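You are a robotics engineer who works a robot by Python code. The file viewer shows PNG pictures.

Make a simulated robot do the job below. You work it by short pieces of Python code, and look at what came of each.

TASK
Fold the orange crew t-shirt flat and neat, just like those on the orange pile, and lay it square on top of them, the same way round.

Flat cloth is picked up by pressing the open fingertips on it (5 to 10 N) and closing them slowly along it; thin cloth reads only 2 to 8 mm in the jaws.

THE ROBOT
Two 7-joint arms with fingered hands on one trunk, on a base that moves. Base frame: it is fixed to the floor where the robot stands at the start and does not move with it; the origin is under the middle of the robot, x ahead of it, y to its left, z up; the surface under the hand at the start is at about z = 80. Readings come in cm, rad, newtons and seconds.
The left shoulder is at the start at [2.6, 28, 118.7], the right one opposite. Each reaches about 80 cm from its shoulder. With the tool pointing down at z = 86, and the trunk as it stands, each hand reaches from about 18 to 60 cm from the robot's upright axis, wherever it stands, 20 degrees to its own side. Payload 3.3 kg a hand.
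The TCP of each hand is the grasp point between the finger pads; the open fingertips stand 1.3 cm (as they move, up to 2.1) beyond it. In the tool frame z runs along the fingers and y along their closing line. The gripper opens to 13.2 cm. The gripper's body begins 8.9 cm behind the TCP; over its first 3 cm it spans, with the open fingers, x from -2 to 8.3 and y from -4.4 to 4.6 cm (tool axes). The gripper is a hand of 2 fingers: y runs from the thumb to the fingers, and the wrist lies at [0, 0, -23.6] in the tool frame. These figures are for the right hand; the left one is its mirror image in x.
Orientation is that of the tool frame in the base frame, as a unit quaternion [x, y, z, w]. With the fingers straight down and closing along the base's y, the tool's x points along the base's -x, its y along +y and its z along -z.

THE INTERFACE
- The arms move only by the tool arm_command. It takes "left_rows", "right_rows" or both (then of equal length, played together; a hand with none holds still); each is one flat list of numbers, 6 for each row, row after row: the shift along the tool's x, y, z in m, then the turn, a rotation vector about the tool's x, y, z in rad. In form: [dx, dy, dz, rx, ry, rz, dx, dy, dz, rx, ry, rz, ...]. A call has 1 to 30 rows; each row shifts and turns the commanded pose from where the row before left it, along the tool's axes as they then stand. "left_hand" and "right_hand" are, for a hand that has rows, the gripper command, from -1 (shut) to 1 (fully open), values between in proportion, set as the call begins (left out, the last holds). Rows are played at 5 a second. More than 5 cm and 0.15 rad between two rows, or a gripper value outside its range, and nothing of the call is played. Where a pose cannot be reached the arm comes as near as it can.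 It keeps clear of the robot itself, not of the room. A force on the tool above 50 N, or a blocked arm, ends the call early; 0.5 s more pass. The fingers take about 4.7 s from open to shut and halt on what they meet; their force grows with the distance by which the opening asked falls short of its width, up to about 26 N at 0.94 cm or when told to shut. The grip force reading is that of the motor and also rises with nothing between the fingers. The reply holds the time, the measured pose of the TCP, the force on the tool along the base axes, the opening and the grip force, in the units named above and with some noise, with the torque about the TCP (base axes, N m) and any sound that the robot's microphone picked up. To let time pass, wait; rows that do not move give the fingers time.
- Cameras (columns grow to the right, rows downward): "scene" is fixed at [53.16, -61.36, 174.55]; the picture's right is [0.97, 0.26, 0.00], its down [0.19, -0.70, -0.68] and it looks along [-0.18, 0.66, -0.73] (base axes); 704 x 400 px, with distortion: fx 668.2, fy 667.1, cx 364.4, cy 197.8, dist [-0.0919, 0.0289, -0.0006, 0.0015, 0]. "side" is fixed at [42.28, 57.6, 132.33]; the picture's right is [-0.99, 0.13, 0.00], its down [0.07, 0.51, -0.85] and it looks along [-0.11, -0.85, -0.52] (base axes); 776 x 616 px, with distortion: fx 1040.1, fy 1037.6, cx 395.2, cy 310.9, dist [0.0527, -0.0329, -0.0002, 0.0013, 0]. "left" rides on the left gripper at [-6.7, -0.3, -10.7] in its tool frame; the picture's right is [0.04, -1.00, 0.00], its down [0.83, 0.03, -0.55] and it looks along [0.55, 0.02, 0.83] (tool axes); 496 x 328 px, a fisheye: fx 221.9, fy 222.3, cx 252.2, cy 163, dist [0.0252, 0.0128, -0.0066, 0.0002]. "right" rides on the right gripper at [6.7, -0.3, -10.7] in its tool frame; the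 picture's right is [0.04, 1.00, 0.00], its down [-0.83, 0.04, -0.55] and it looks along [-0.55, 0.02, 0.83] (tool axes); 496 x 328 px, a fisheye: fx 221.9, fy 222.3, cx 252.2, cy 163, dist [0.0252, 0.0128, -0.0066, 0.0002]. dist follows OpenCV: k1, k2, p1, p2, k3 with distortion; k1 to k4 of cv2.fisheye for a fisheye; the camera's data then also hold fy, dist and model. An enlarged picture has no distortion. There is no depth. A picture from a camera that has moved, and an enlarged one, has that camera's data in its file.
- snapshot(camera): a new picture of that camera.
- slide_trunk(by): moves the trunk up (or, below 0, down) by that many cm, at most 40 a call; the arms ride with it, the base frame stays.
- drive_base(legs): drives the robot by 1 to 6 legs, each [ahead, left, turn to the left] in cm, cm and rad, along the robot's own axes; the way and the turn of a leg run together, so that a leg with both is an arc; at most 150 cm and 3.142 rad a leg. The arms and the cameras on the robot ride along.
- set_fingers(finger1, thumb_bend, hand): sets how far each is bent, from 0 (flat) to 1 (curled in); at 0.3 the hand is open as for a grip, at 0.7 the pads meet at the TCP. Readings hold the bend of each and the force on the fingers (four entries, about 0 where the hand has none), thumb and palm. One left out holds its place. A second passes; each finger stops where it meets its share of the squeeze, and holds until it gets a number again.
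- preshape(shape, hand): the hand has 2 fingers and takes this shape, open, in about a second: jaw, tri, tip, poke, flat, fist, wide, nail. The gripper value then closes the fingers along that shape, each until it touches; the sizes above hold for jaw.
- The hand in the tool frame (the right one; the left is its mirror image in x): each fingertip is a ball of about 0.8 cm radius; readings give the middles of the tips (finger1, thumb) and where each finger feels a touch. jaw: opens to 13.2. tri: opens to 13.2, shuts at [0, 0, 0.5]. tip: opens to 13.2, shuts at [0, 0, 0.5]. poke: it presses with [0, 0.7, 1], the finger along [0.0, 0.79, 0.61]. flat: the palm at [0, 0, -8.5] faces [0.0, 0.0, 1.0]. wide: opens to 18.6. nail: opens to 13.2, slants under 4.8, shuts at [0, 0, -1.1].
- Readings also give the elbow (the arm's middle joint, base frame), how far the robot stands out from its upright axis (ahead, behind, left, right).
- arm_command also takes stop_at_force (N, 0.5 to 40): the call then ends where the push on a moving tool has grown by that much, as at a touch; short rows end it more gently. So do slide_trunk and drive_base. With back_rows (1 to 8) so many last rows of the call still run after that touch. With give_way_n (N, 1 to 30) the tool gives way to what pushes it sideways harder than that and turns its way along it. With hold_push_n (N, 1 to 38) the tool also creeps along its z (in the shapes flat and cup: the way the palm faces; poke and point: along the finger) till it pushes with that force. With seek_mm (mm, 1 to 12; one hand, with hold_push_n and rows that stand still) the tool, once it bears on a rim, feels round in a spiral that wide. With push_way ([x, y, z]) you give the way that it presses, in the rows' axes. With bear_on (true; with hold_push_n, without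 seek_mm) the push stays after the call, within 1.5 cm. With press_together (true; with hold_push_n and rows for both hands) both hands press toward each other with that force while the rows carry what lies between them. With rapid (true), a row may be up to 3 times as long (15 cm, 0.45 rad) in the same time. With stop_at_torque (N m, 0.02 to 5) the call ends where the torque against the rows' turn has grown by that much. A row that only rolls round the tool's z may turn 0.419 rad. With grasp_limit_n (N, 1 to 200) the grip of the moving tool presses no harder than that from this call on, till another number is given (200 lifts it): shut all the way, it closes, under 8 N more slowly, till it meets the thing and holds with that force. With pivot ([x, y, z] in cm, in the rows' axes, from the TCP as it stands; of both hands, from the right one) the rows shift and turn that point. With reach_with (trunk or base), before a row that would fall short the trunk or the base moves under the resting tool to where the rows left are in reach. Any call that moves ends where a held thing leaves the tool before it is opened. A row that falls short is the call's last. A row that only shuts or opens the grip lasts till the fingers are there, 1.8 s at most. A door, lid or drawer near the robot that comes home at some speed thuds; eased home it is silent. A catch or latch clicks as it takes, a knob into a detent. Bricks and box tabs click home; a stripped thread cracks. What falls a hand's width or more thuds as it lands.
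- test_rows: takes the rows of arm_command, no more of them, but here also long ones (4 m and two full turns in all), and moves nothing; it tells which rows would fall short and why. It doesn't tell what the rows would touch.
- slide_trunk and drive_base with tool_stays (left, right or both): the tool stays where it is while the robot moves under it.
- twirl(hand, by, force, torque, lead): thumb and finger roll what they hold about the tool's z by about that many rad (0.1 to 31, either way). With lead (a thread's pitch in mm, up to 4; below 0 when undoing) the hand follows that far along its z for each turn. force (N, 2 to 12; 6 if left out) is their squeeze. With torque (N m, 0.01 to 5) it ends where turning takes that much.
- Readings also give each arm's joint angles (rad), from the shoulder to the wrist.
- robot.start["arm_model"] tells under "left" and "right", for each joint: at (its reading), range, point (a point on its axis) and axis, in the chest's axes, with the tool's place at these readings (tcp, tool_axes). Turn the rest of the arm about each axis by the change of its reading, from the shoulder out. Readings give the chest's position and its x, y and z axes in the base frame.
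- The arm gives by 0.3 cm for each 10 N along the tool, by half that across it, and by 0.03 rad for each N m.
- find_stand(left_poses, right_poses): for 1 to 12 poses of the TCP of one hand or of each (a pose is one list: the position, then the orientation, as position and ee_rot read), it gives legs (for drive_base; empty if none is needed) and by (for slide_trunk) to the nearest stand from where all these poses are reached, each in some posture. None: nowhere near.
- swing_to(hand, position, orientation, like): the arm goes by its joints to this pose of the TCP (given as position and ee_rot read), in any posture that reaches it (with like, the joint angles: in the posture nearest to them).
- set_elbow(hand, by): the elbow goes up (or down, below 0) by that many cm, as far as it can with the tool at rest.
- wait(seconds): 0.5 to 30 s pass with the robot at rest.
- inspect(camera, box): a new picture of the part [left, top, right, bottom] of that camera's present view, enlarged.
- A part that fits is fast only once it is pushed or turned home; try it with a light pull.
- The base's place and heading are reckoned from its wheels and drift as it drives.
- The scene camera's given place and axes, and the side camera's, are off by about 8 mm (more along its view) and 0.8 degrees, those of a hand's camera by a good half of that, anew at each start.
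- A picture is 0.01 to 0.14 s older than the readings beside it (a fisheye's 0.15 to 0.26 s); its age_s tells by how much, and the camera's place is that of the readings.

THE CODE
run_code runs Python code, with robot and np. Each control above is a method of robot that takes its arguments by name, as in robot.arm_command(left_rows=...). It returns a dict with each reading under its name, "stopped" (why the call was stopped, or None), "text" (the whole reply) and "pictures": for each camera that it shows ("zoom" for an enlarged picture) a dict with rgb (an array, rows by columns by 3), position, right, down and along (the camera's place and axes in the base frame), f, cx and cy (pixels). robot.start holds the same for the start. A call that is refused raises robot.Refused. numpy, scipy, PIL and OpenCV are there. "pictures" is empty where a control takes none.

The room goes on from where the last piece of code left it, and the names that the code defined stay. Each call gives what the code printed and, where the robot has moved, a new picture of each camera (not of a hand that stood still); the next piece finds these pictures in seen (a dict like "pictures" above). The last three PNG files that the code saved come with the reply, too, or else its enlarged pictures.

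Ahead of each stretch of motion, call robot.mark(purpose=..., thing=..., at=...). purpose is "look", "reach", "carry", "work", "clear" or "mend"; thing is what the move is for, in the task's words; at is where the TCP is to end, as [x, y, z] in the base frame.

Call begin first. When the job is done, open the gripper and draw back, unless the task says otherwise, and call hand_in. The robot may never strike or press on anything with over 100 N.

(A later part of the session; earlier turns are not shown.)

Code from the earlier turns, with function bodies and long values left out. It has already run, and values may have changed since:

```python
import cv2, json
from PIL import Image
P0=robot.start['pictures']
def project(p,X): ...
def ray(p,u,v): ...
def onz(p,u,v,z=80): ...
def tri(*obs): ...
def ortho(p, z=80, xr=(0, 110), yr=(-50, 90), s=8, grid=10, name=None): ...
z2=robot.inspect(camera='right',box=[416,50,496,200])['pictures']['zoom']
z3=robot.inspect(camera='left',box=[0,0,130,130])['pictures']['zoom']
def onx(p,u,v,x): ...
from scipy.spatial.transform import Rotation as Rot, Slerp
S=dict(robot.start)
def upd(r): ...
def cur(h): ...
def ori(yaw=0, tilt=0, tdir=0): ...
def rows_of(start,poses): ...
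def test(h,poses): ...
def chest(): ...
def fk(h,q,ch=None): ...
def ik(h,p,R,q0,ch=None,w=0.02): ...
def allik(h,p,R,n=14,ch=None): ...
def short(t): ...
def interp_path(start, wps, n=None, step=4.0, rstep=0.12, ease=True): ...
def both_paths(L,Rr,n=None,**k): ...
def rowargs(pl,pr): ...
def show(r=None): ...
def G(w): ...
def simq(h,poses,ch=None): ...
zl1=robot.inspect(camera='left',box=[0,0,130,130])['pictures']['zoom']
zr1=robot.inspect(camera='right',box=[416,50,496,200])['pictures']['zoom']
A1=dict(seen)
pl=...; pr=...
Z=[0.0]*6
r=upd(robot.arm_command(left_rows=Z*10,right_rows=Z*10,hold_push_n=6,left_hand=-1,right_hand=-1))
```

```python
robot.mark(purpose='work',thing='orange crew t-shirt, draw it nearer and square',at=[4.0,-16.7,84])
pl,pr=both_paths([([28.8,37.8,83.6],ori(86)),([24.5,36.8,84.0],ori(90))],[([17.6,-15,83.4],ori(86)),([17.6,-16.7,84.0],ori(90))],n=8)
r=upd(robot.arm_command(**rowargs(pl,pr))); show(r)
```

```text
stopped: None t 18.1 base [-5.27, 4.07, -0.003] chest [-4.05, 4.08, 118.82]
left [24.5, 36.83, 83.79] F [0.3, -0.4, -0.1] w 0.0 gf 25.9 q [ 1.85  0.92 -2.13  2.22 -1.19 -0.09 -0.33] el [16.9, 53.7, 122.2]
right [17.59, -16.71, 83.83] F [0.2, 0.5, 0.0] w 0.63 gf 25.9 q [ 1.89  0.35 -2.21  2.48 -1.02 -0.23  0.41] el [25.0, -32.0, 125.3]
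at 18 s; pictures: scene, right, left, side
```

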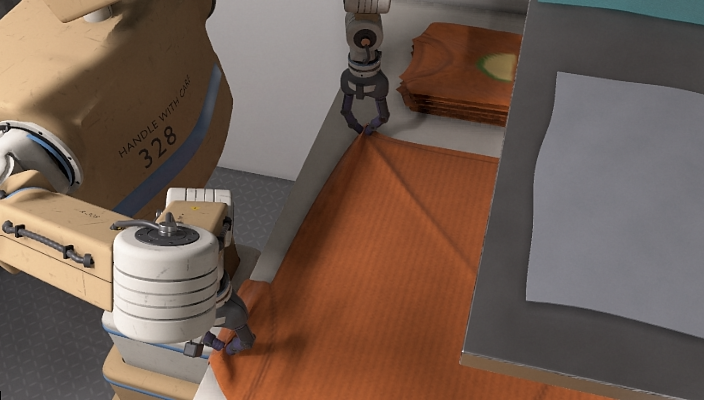

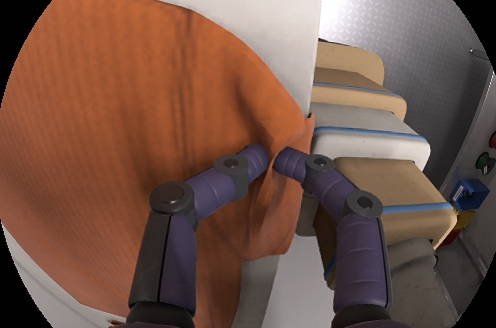

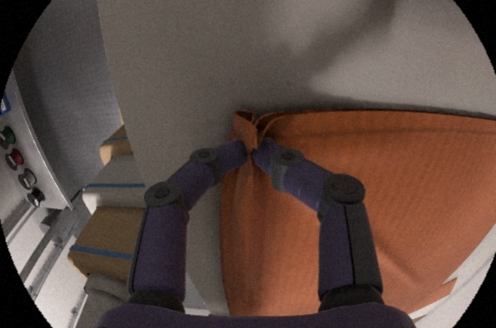

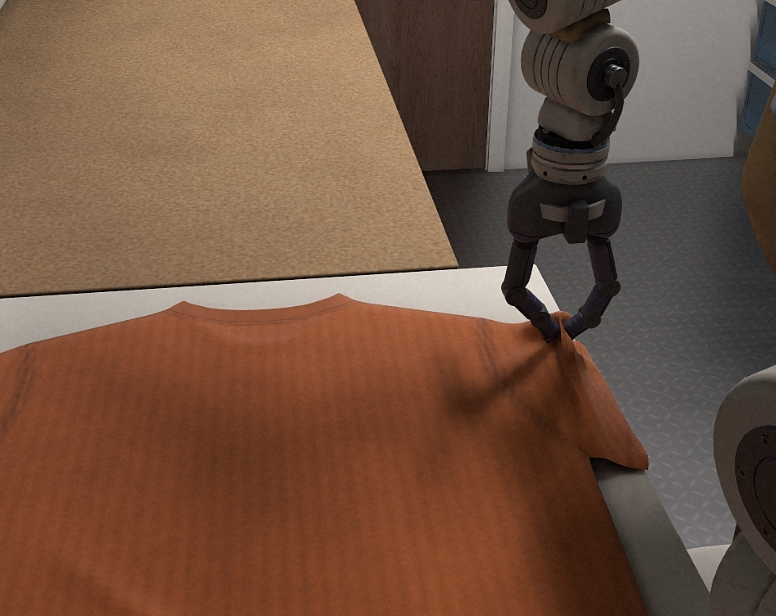

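```python
ortho(P0['left'],z=0,xr=(-220,60),yr=(-150,130),s=3,grid=20,name='a.png')
zr=robot.inspect(camera='right',box=[330,0,496,300])['pictures']['zoom']
ortho(zr,z=0,xr=(-220,60),yr=(-150,130),s=3,grid=20,name='b.png');
Image.fromarray(zr['rgb']).save('c.png')
```

```text
at 18 s; pictures: a.png, b.png, c.png
```

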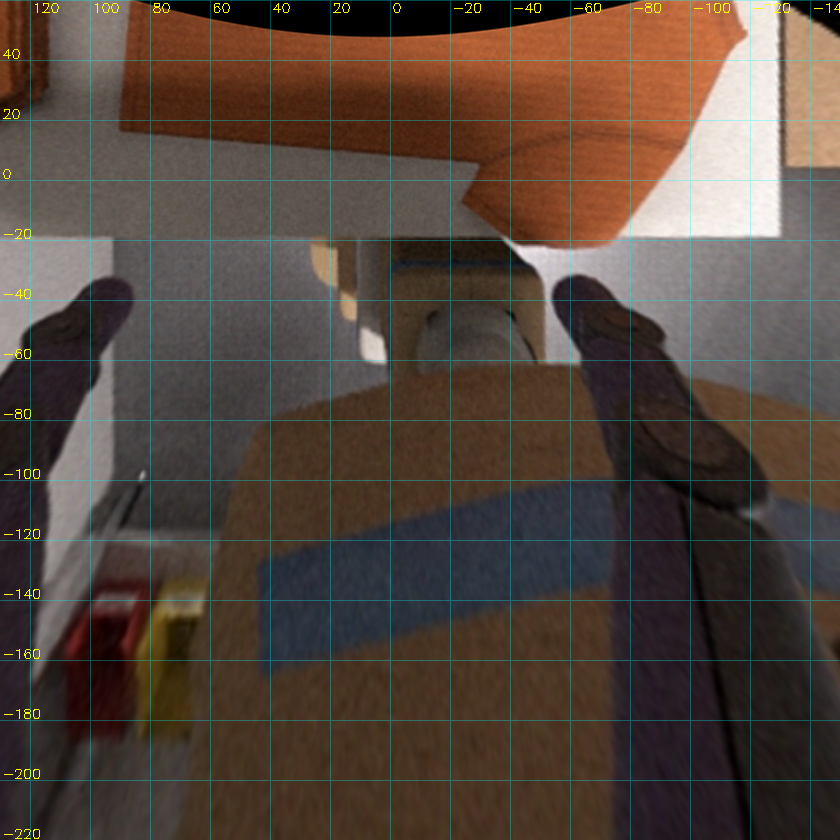

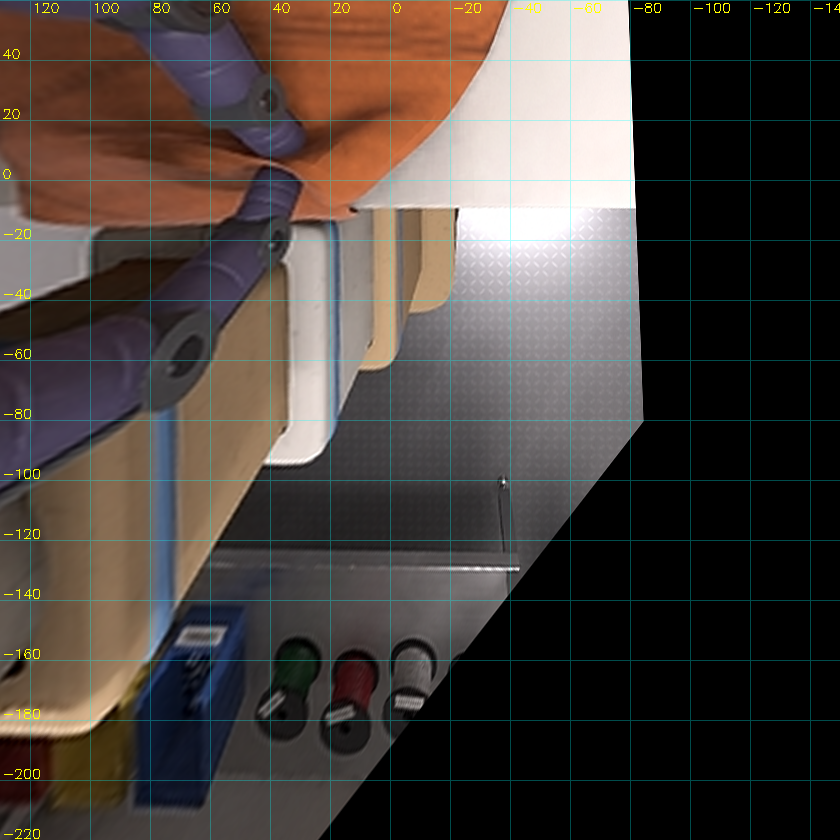

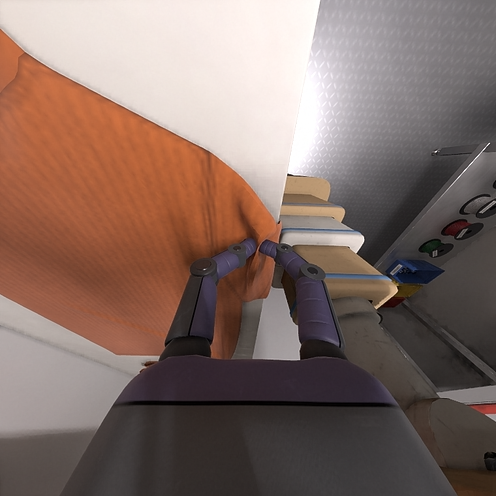

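```python
r=upd(robot.drive_base(legs=[[-13.5,0,0]])); show(r)
def snap(c): return robot.snapshot(camera=c)['pictures'][c]
def wide(c): return robot.inspect(camera=c,box=[0,0,496,328])['pictures']['zoom']
wr=wide('right'); wl=wide('left'); sd=snap('side'); sc=snap('scene')
ortho(wr,z=80.2,xr=(0,80),yr=(-40,50),s=11,grid=5,name='a.png')
ortho(wl,z=80.2,xr=(0,80),yr=(-40,50),s=11,grid=5,name='b.png')
ortho(sd,z=80.2,xr=(0,80),yr=(-40,50),s=11,grid=5,name='c.png');
```

```text
stopped: None t 19.6 base [-18.7, 4.08, 0.005] chest [-17.69, 4.11, 118.82]
left [10.87, 36.89, 83.71] F [0.0, -0.2, 0.0] w 0.0 gf 26.3 q [ 1.85  0.92 -2.13  2.21 -1.19 -0.09 -0.34] el [3.1, 53.7, 122.2]
right [4.03, -16.66, 83.73] F [0.4, 0.0, 0.1] w 0.63 gf 25.3 q [ 1.88  0.36 -2.21  2.48 -1.01 -0.22  0.4 ] el [11.1, -32.0, 125.2]
at 21 s; pictures: scene, right, left, side, a.png, b.png, c.png
```

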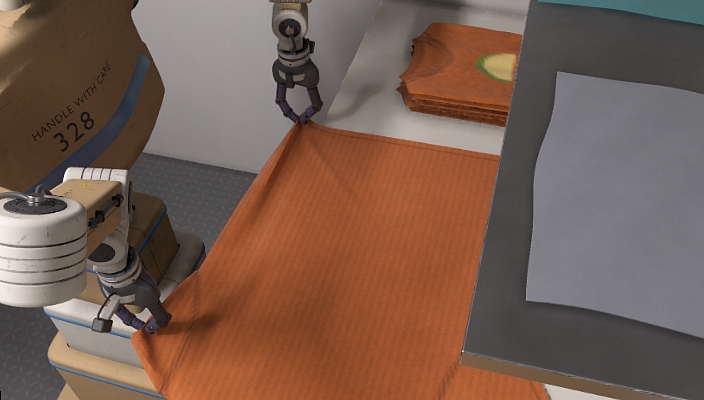

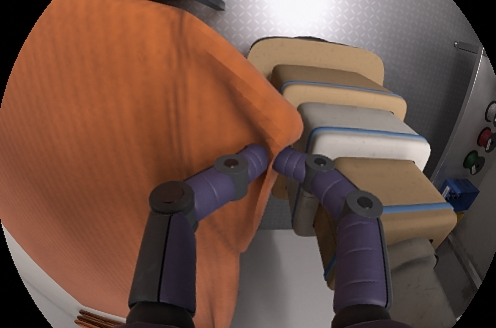

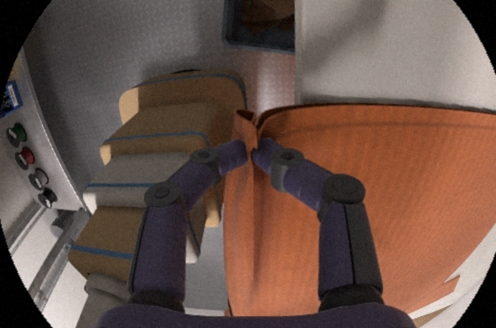

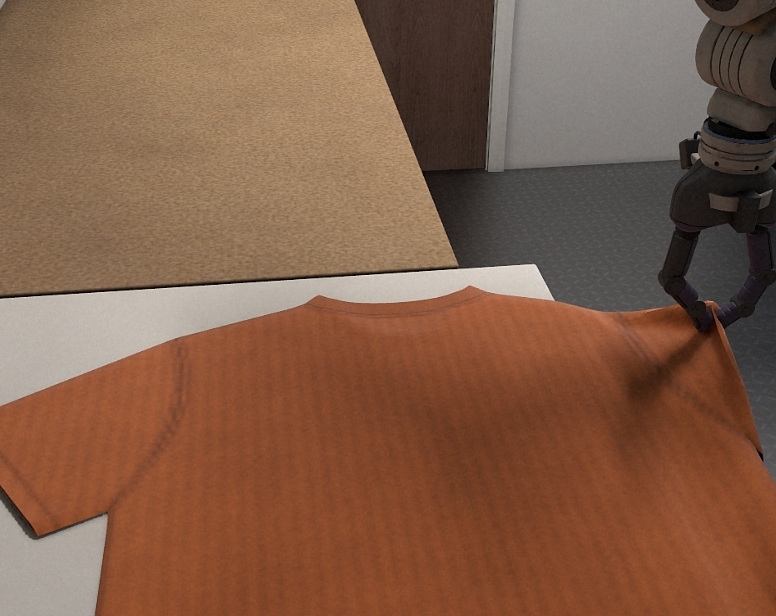

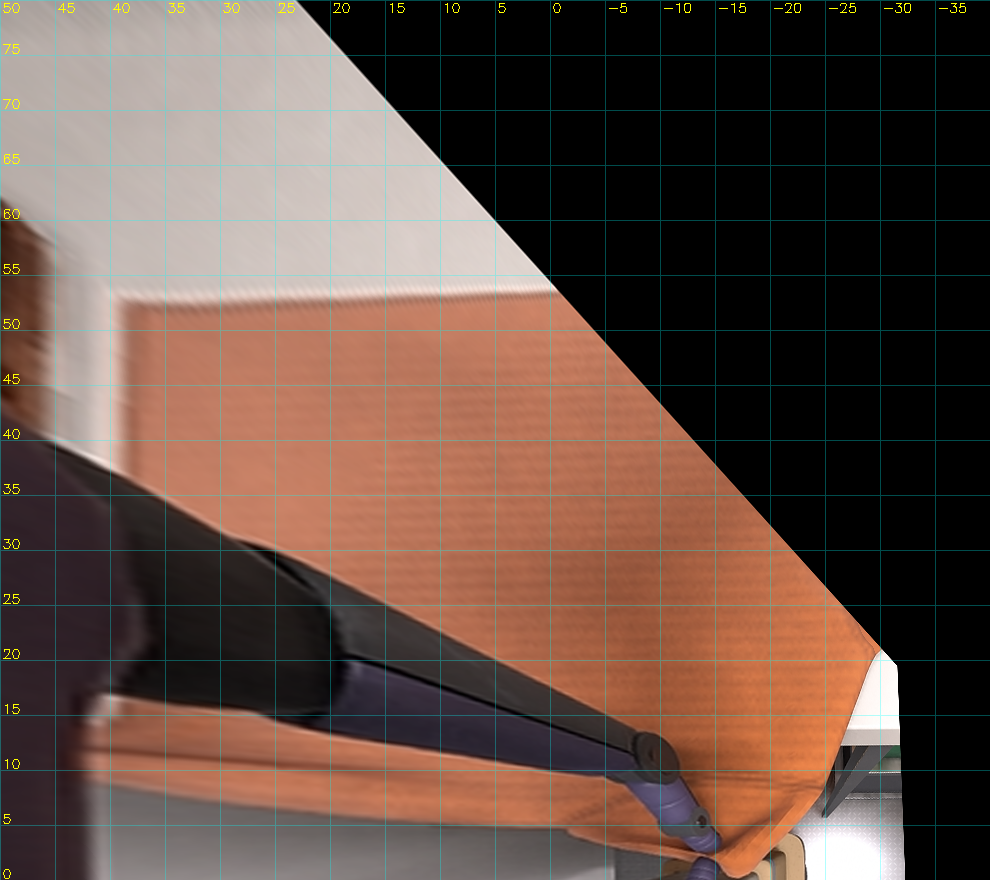

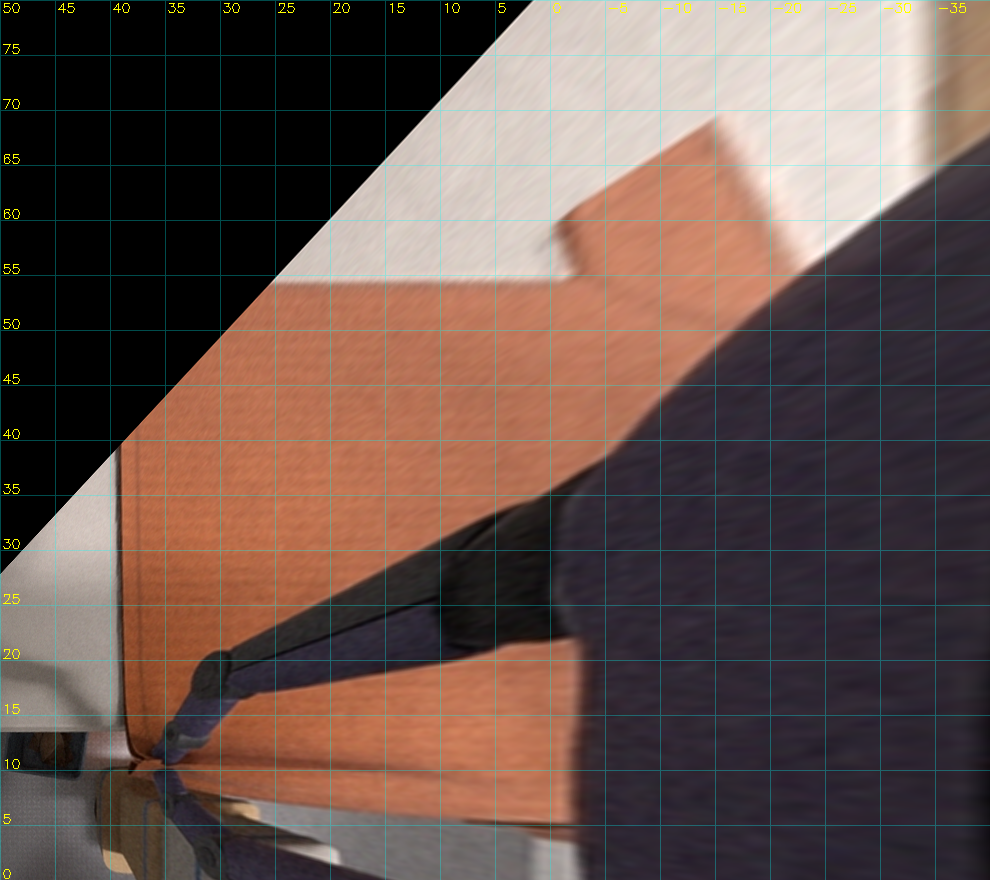

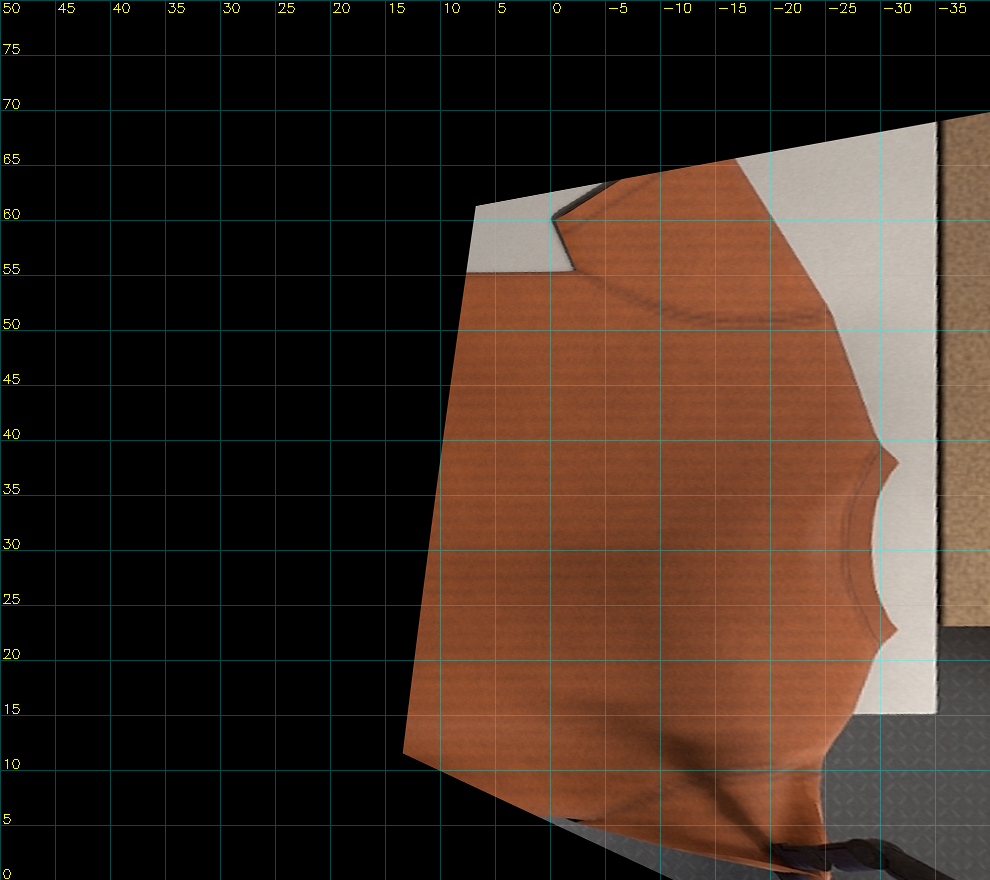

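```python
def arc(p0,p1,h,n,R0_,R1_,skew=0):
    p0=np.array(p0,float);p1=np.array(p1,float); out=[]
    sl=Slerp([0,1],Rot.concatenate([R0_,R1_]))
    s=np.linspace(0,1,n+1)[1:]; a=0.15; vv=1/(1-a)
    s=np.where(s<a,vv*s*s/(2*a),np.where(s>1-a,1-vv*(1-s)**2/(2*a),vv*(s-a/2)))
    for si in s:
        th=np.pi*si; f=(1-np.cos(th))/2
        p=p0+(p1-p0)*f; p[2]+=h*np.sin(th); out.append((p,sl(min(si,1))))
    return out
pl=arc(cur('left')[0],[21.0,36.8,82.7],3.3,20,cur('left')[1],ori(90))
pr=arc(cur('right')[0],[28.5,-16.8,82.7],10.0,20,cur('right')[1],ori(90))
a=rowargs(pl,pr); t=robot.test_rows(**a)['text']; print(t)
if t.startswith('every'):
    robot.mark(purpose='work',thing='orange crew t-shirt, fold the near side in',at=[28.5,-16.8,82.7])
    r=upd(robot.arm_command(**a)); show(r)
```

```text
every row is in reach
left fingertips at the last pose, as now bent (base frame): [[19.9, 36.8, 82.3], [21.5, 36.8, 82.3]]
right fingertips at the last pose, as now bent (base frame): [[26.8, -16.8, 82.5], [28.4, -16.8, 82.5]]
stopped: None t 25.9 base [-18.68, 4.08, 0.005] chest [-17.74, 4.1, 118.81]
left [20.86, 36.79, 82.81] F [0.1, -0.2, 0.7] w 0.0 gf 25.9 q [ 1.78  0.72 -2.1   1.72 -1.15  0.07 -0.6 ] el [7.0, 49.5, 121.6]
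right [28.28, -16.76, 82.85] F [0.1, 0.0, 0.3] w 0.63 gf 26.1 q [ 1.77  0.22 -2.22  1.27 -1.02  0.33 -0.47] el [12.5, -28.1, 122.2]
at 26 s; pictures: scene, right, left, side
```

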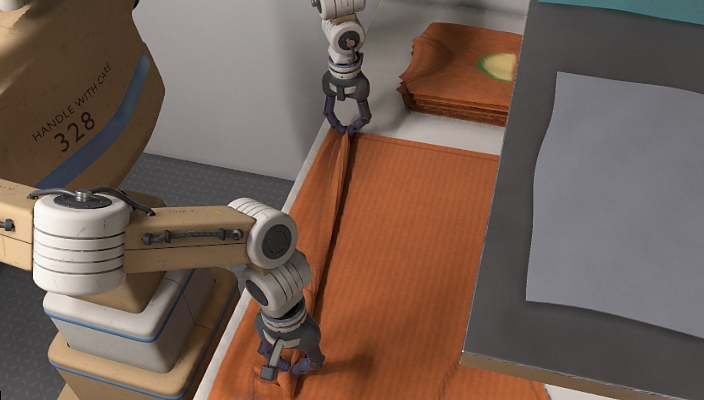

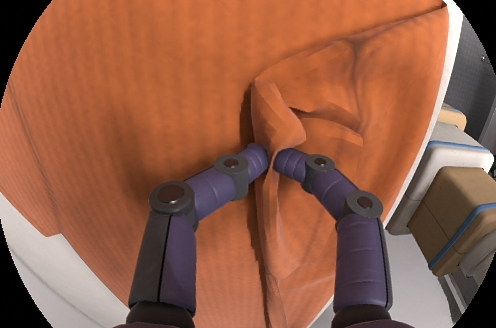

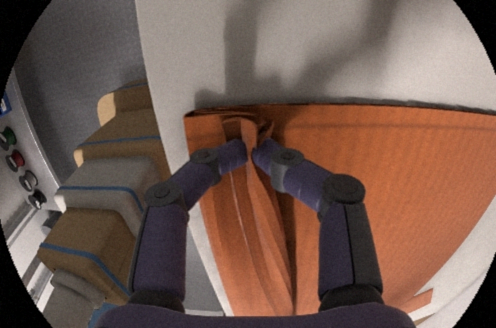

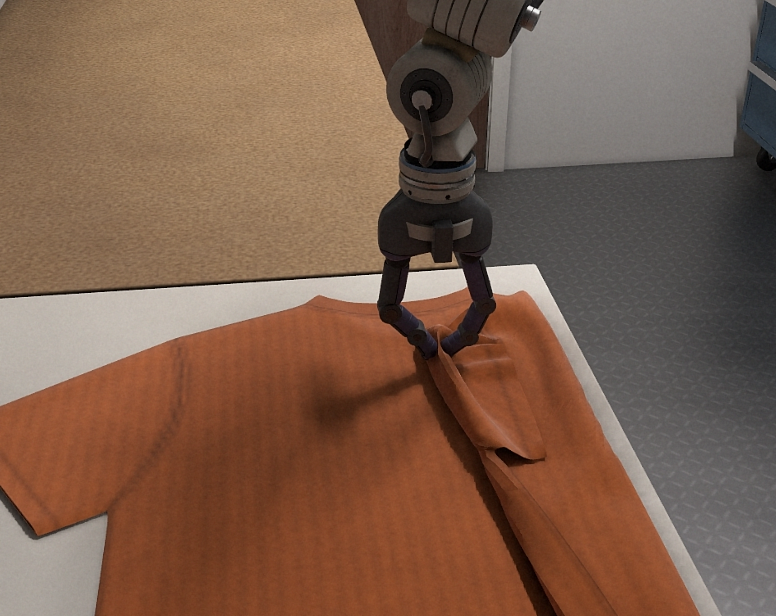

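```python
A2=dict(seen)
ortho(A2['right'],z=80.6,xr=(5,45),yr=(-35,15),s=18,grid=5,name='a.png')
ortho(A2['left'],z=80.6,xr=(5,45),yr=(0,50),s=18,grid=5,name='b.png')
ortho(A2['side'],z=80.6,xr=(5,70),yr=(-40,15),s=14,grid=5,name='c.png');
```

```text
at 26 s; pictures: a.png, b.png, c.png
```

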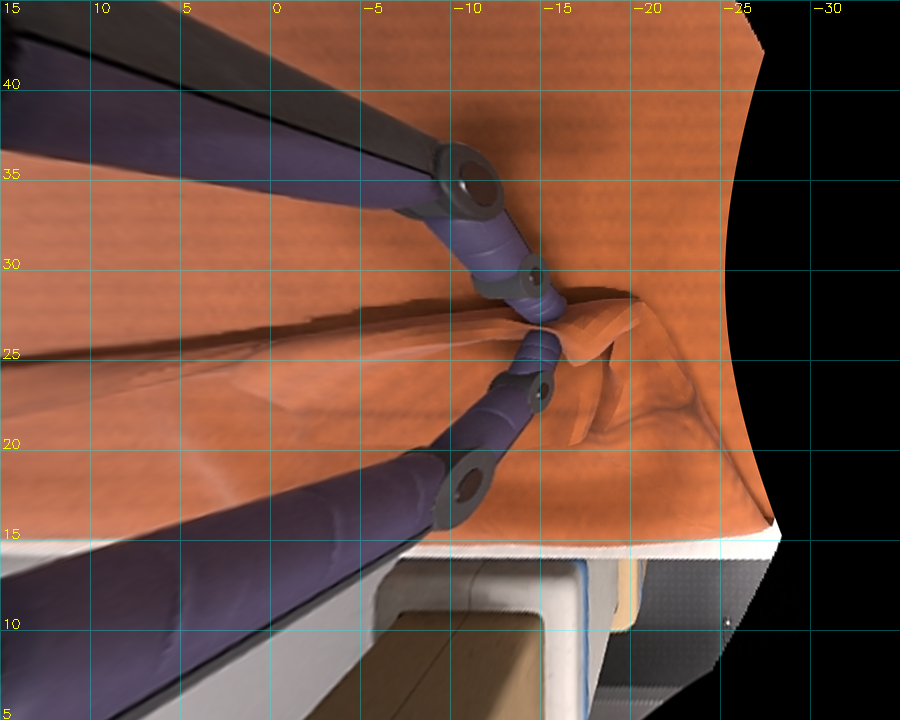

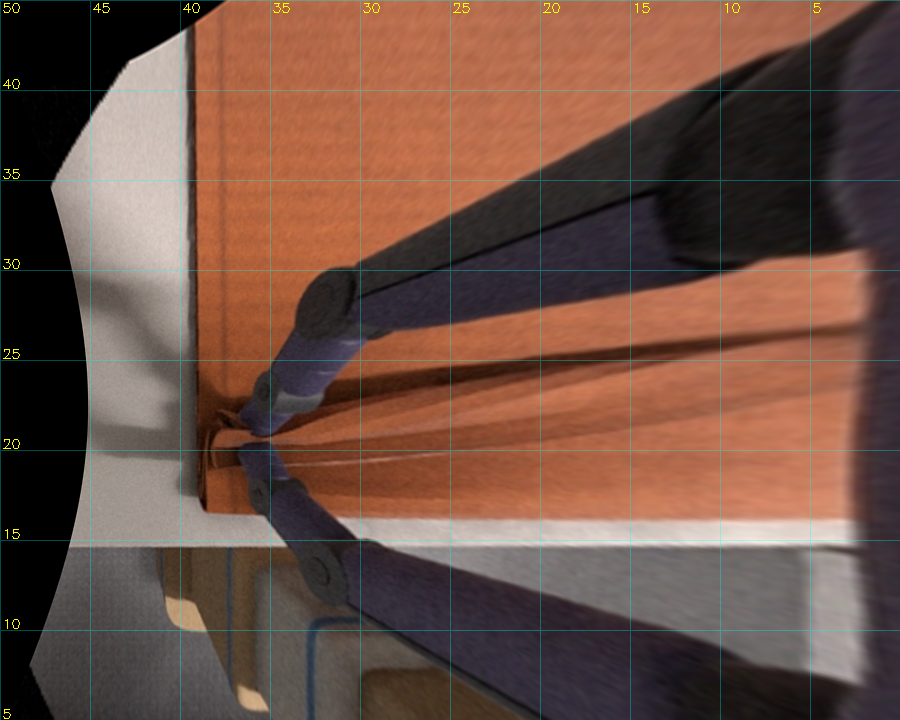

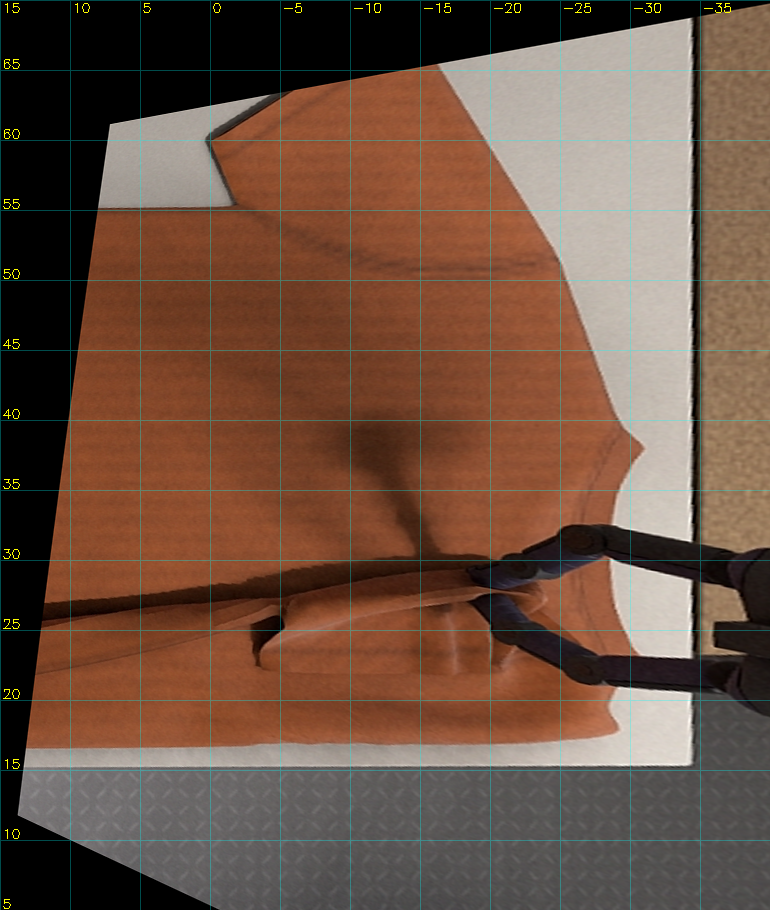

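```python
robot.mark(purpose='clear',thing='orange crew t-shirt, near side',at=[30,-16.8,82.8])
pl,pr=both_paths([([22.6,36.8,82.9],ori(90))],[([30.0,-16.8,82.8],ori(90))],n=6,ease=False)
r=upd(robot.arm_command(**rowargs(pl,pr),left_hand=G(3.5),right_hand=G(3.5))); show(r)
zz=robot.inspect(camera='side',box=[350,260,650,560])
```

```text
stopped: None t 27.4 base [-18.68, 4.08, 0.005] chest [-17.72, 4.12, 119.0]
left [22.51, 36.75, 82.93] F [-0.1, -0.2, 0.0] w 3.59 gf 0.0 q [ 1.77  0.68 -2.1   1.63 -1.14  0.1  -0.64] el [7.7, 48.5, 121.7]
right [30.03, -16.83, 82.84] F [0.1, -0.1, 0.1] w 3.57 gf 0.1 q [ 1.72  0.18 -2.19  1.11 -1.08  0.36 -0.58] el [12.8, -26.8, 121.1]
at 28 s; pictures: scene, right, left, side, 067_zoom.png
```

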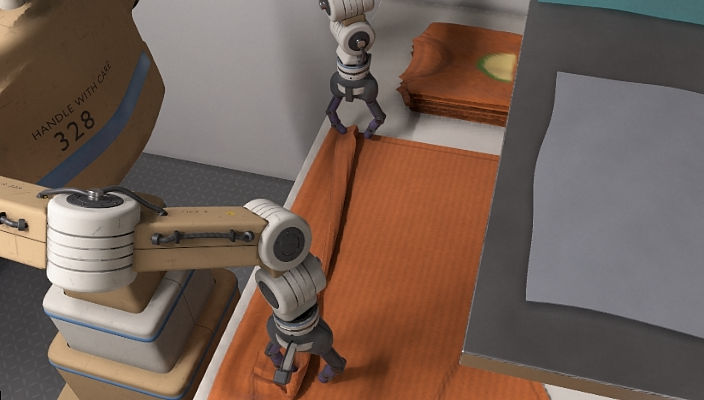

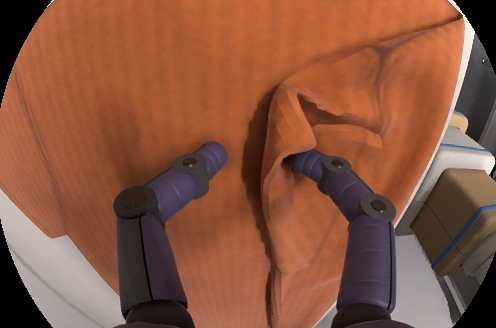

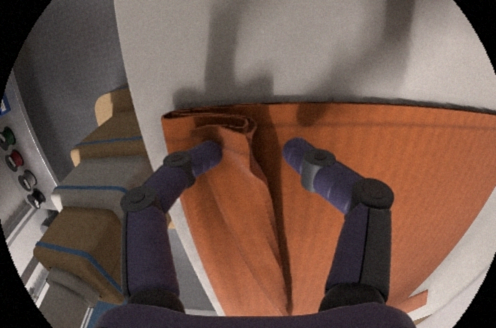

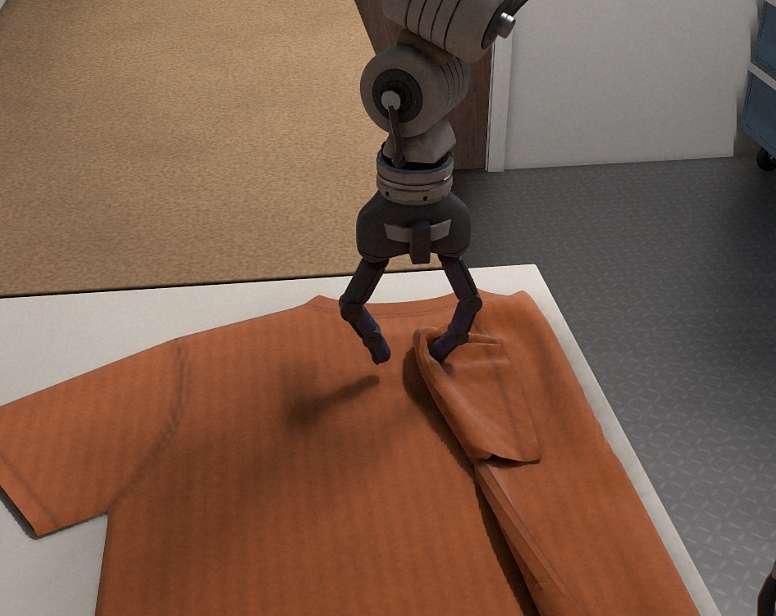

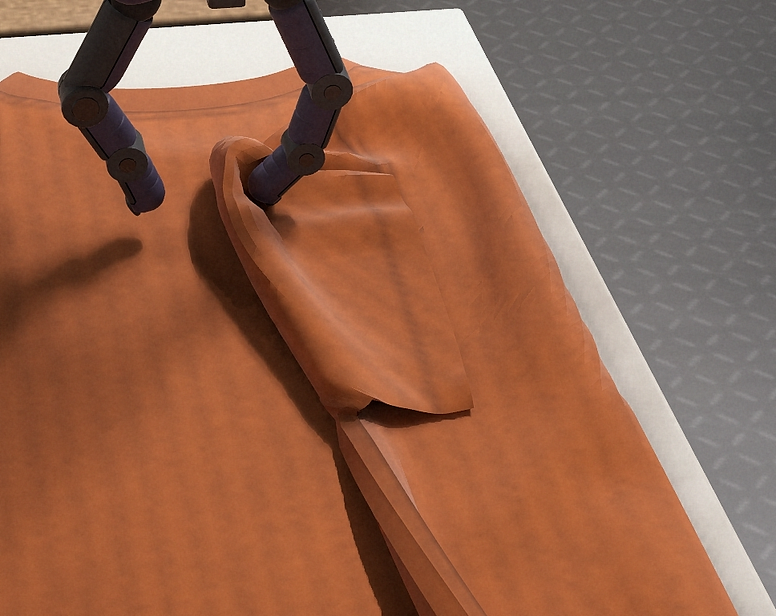

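```python
pl,pr=both_paths([([27.2,36.8,82.6],ori(90))],[([34.3,-16.3,82.6],ori(90))],n=6)
a=rowargs(pl,pr); t=robot.test_rows(**a)['text']; print(t)
robot.mark(purpose='work',thing='orange crew t-shirt, smooth the near flap',at=[34.3,-16.3,82.6])
if t.startswith('every'):
    r=upd(robot.arm_command(**a)); show(r)
    zz=robot.inspect(camera='side',box=[300,260,600,560])
```

```text
every row is in reach
left fingertips at the last pose, as now bent (base frame): [[24.6, 36.9, 82.1], [29.8, 36.9, 82.1]]
right fingertips at the last pose, as now bent (base frame): [[31.8, -16.3, 82.0], [36.9, -16.4, 82.0]]
stopped: None t 29.9 base [-18.68, 4.08, 0.005] chest [-17.68, 4.12, 118.79]
left [27.25, 36.88, 82.62] F [0.0, 0.0, -0.1] w 3.59 gf 0.0 q [ 1.74  0.56 -2.12  1.34 -1.13  0.21 -0.77] el [9.7, 45.4, 121.0]
right [34.28, -16.42, 82.54] F [0.2, -0.1, 0.0] w 3.53 gf 0.0 q [ 1.62 -0.06 -2.38  0.57 -1.08  0.67 -0.77] el [12.7, -20.3, 117.6]
at 30 s; pictures: scene, right, left, side, 071_zoom.png
```

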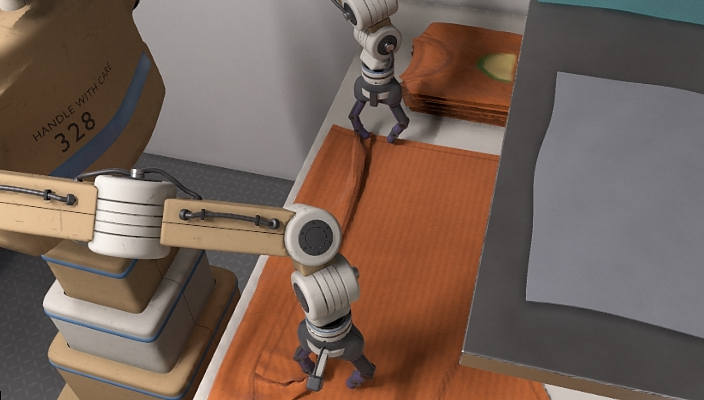

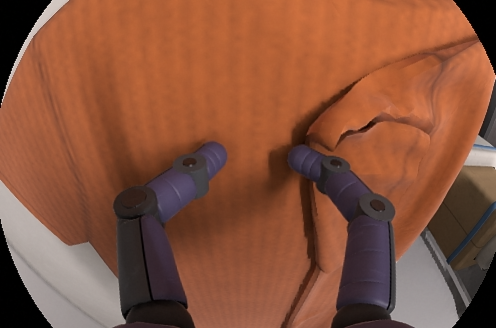

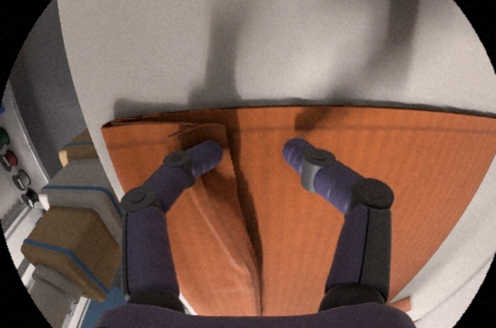

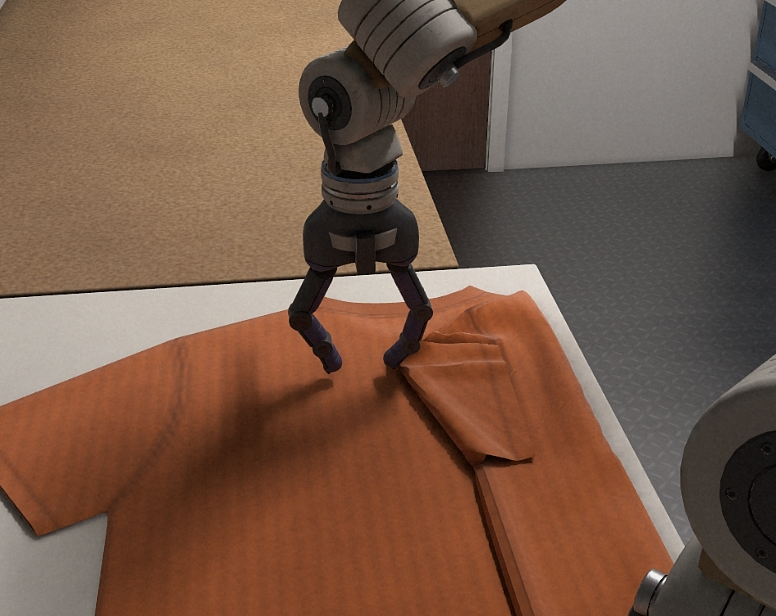

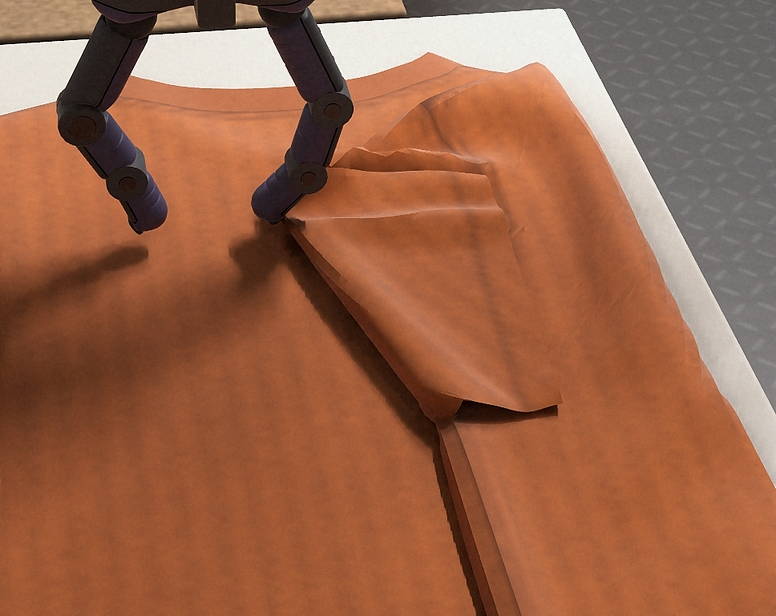

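```python
robot.mark(purpose='clear',thing='orange crew t-shirt, near flap',at=[35,-14,93])
pl,pr=both_paths([([31.3,36.8,82.55],ori(90)),([33.5,34,91],ori(90))],[([34.4,-16,86],ori(90)),([36,-15,93],ori(70,12))])
a=rowargs(pl,pr); t=robot.test_rows(**a)['text']; print(t)
if t.startswith('every'):
    r=upd(robot.arm_command(**a)); show(r)
    Image.fromarray(cv2.resize(P0['scene']['rgb'][150:400,0:300],None,fx=4,fy=4,interpolation=cv2.INTER_CUBIC)).save('a.png')
    Image.fromarray(cv2.resize(sc['rgb'][120:400,0:300],None,fx=4,fy=4,interpolation=cv2.INTER_CUBIC)).save('b.png')
    wr=wide('right'); ortho(wr,z=80.5,xr=(5,75),yr=(-40,50),s=11,grid=5,name='c.png')
```

```text
every row is in reach
left fingertips at the last pose, as now bent (base frame): [[30.9, 34.0, 90.5], [36.1, 34.0, 90.4]]
right fingertips at the last pose, as now bent (base frame): [[33.8, -14.1, 92.0], [38.4, -15.8, 93.0]]
stopped: None t 32.6 base [-18.68, 4.08, 0.005] chest [-17.66, 4.08, 118.79]
left [33.45, 34.07, 90.9] F [0.1, -0.1, 0.1] w 3.59 gf 0.0 q [ 1.85  0.25 -2.22  0.84 -1.27  0.56 -0.97] el [12.1, 37.0, 124.2]
right [35.97, -14.94, 93.0] F [0.1, 0.3, -0.4] w 3.53 gf 0.0 q [ 1.85  0.18 -1.95  1.05 -1.26  0.22 -0.32] el [12.2, -26.5, 125.0]
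at 33 s; pictures: scene, right, left, side, a.png, b.png, c.png
```

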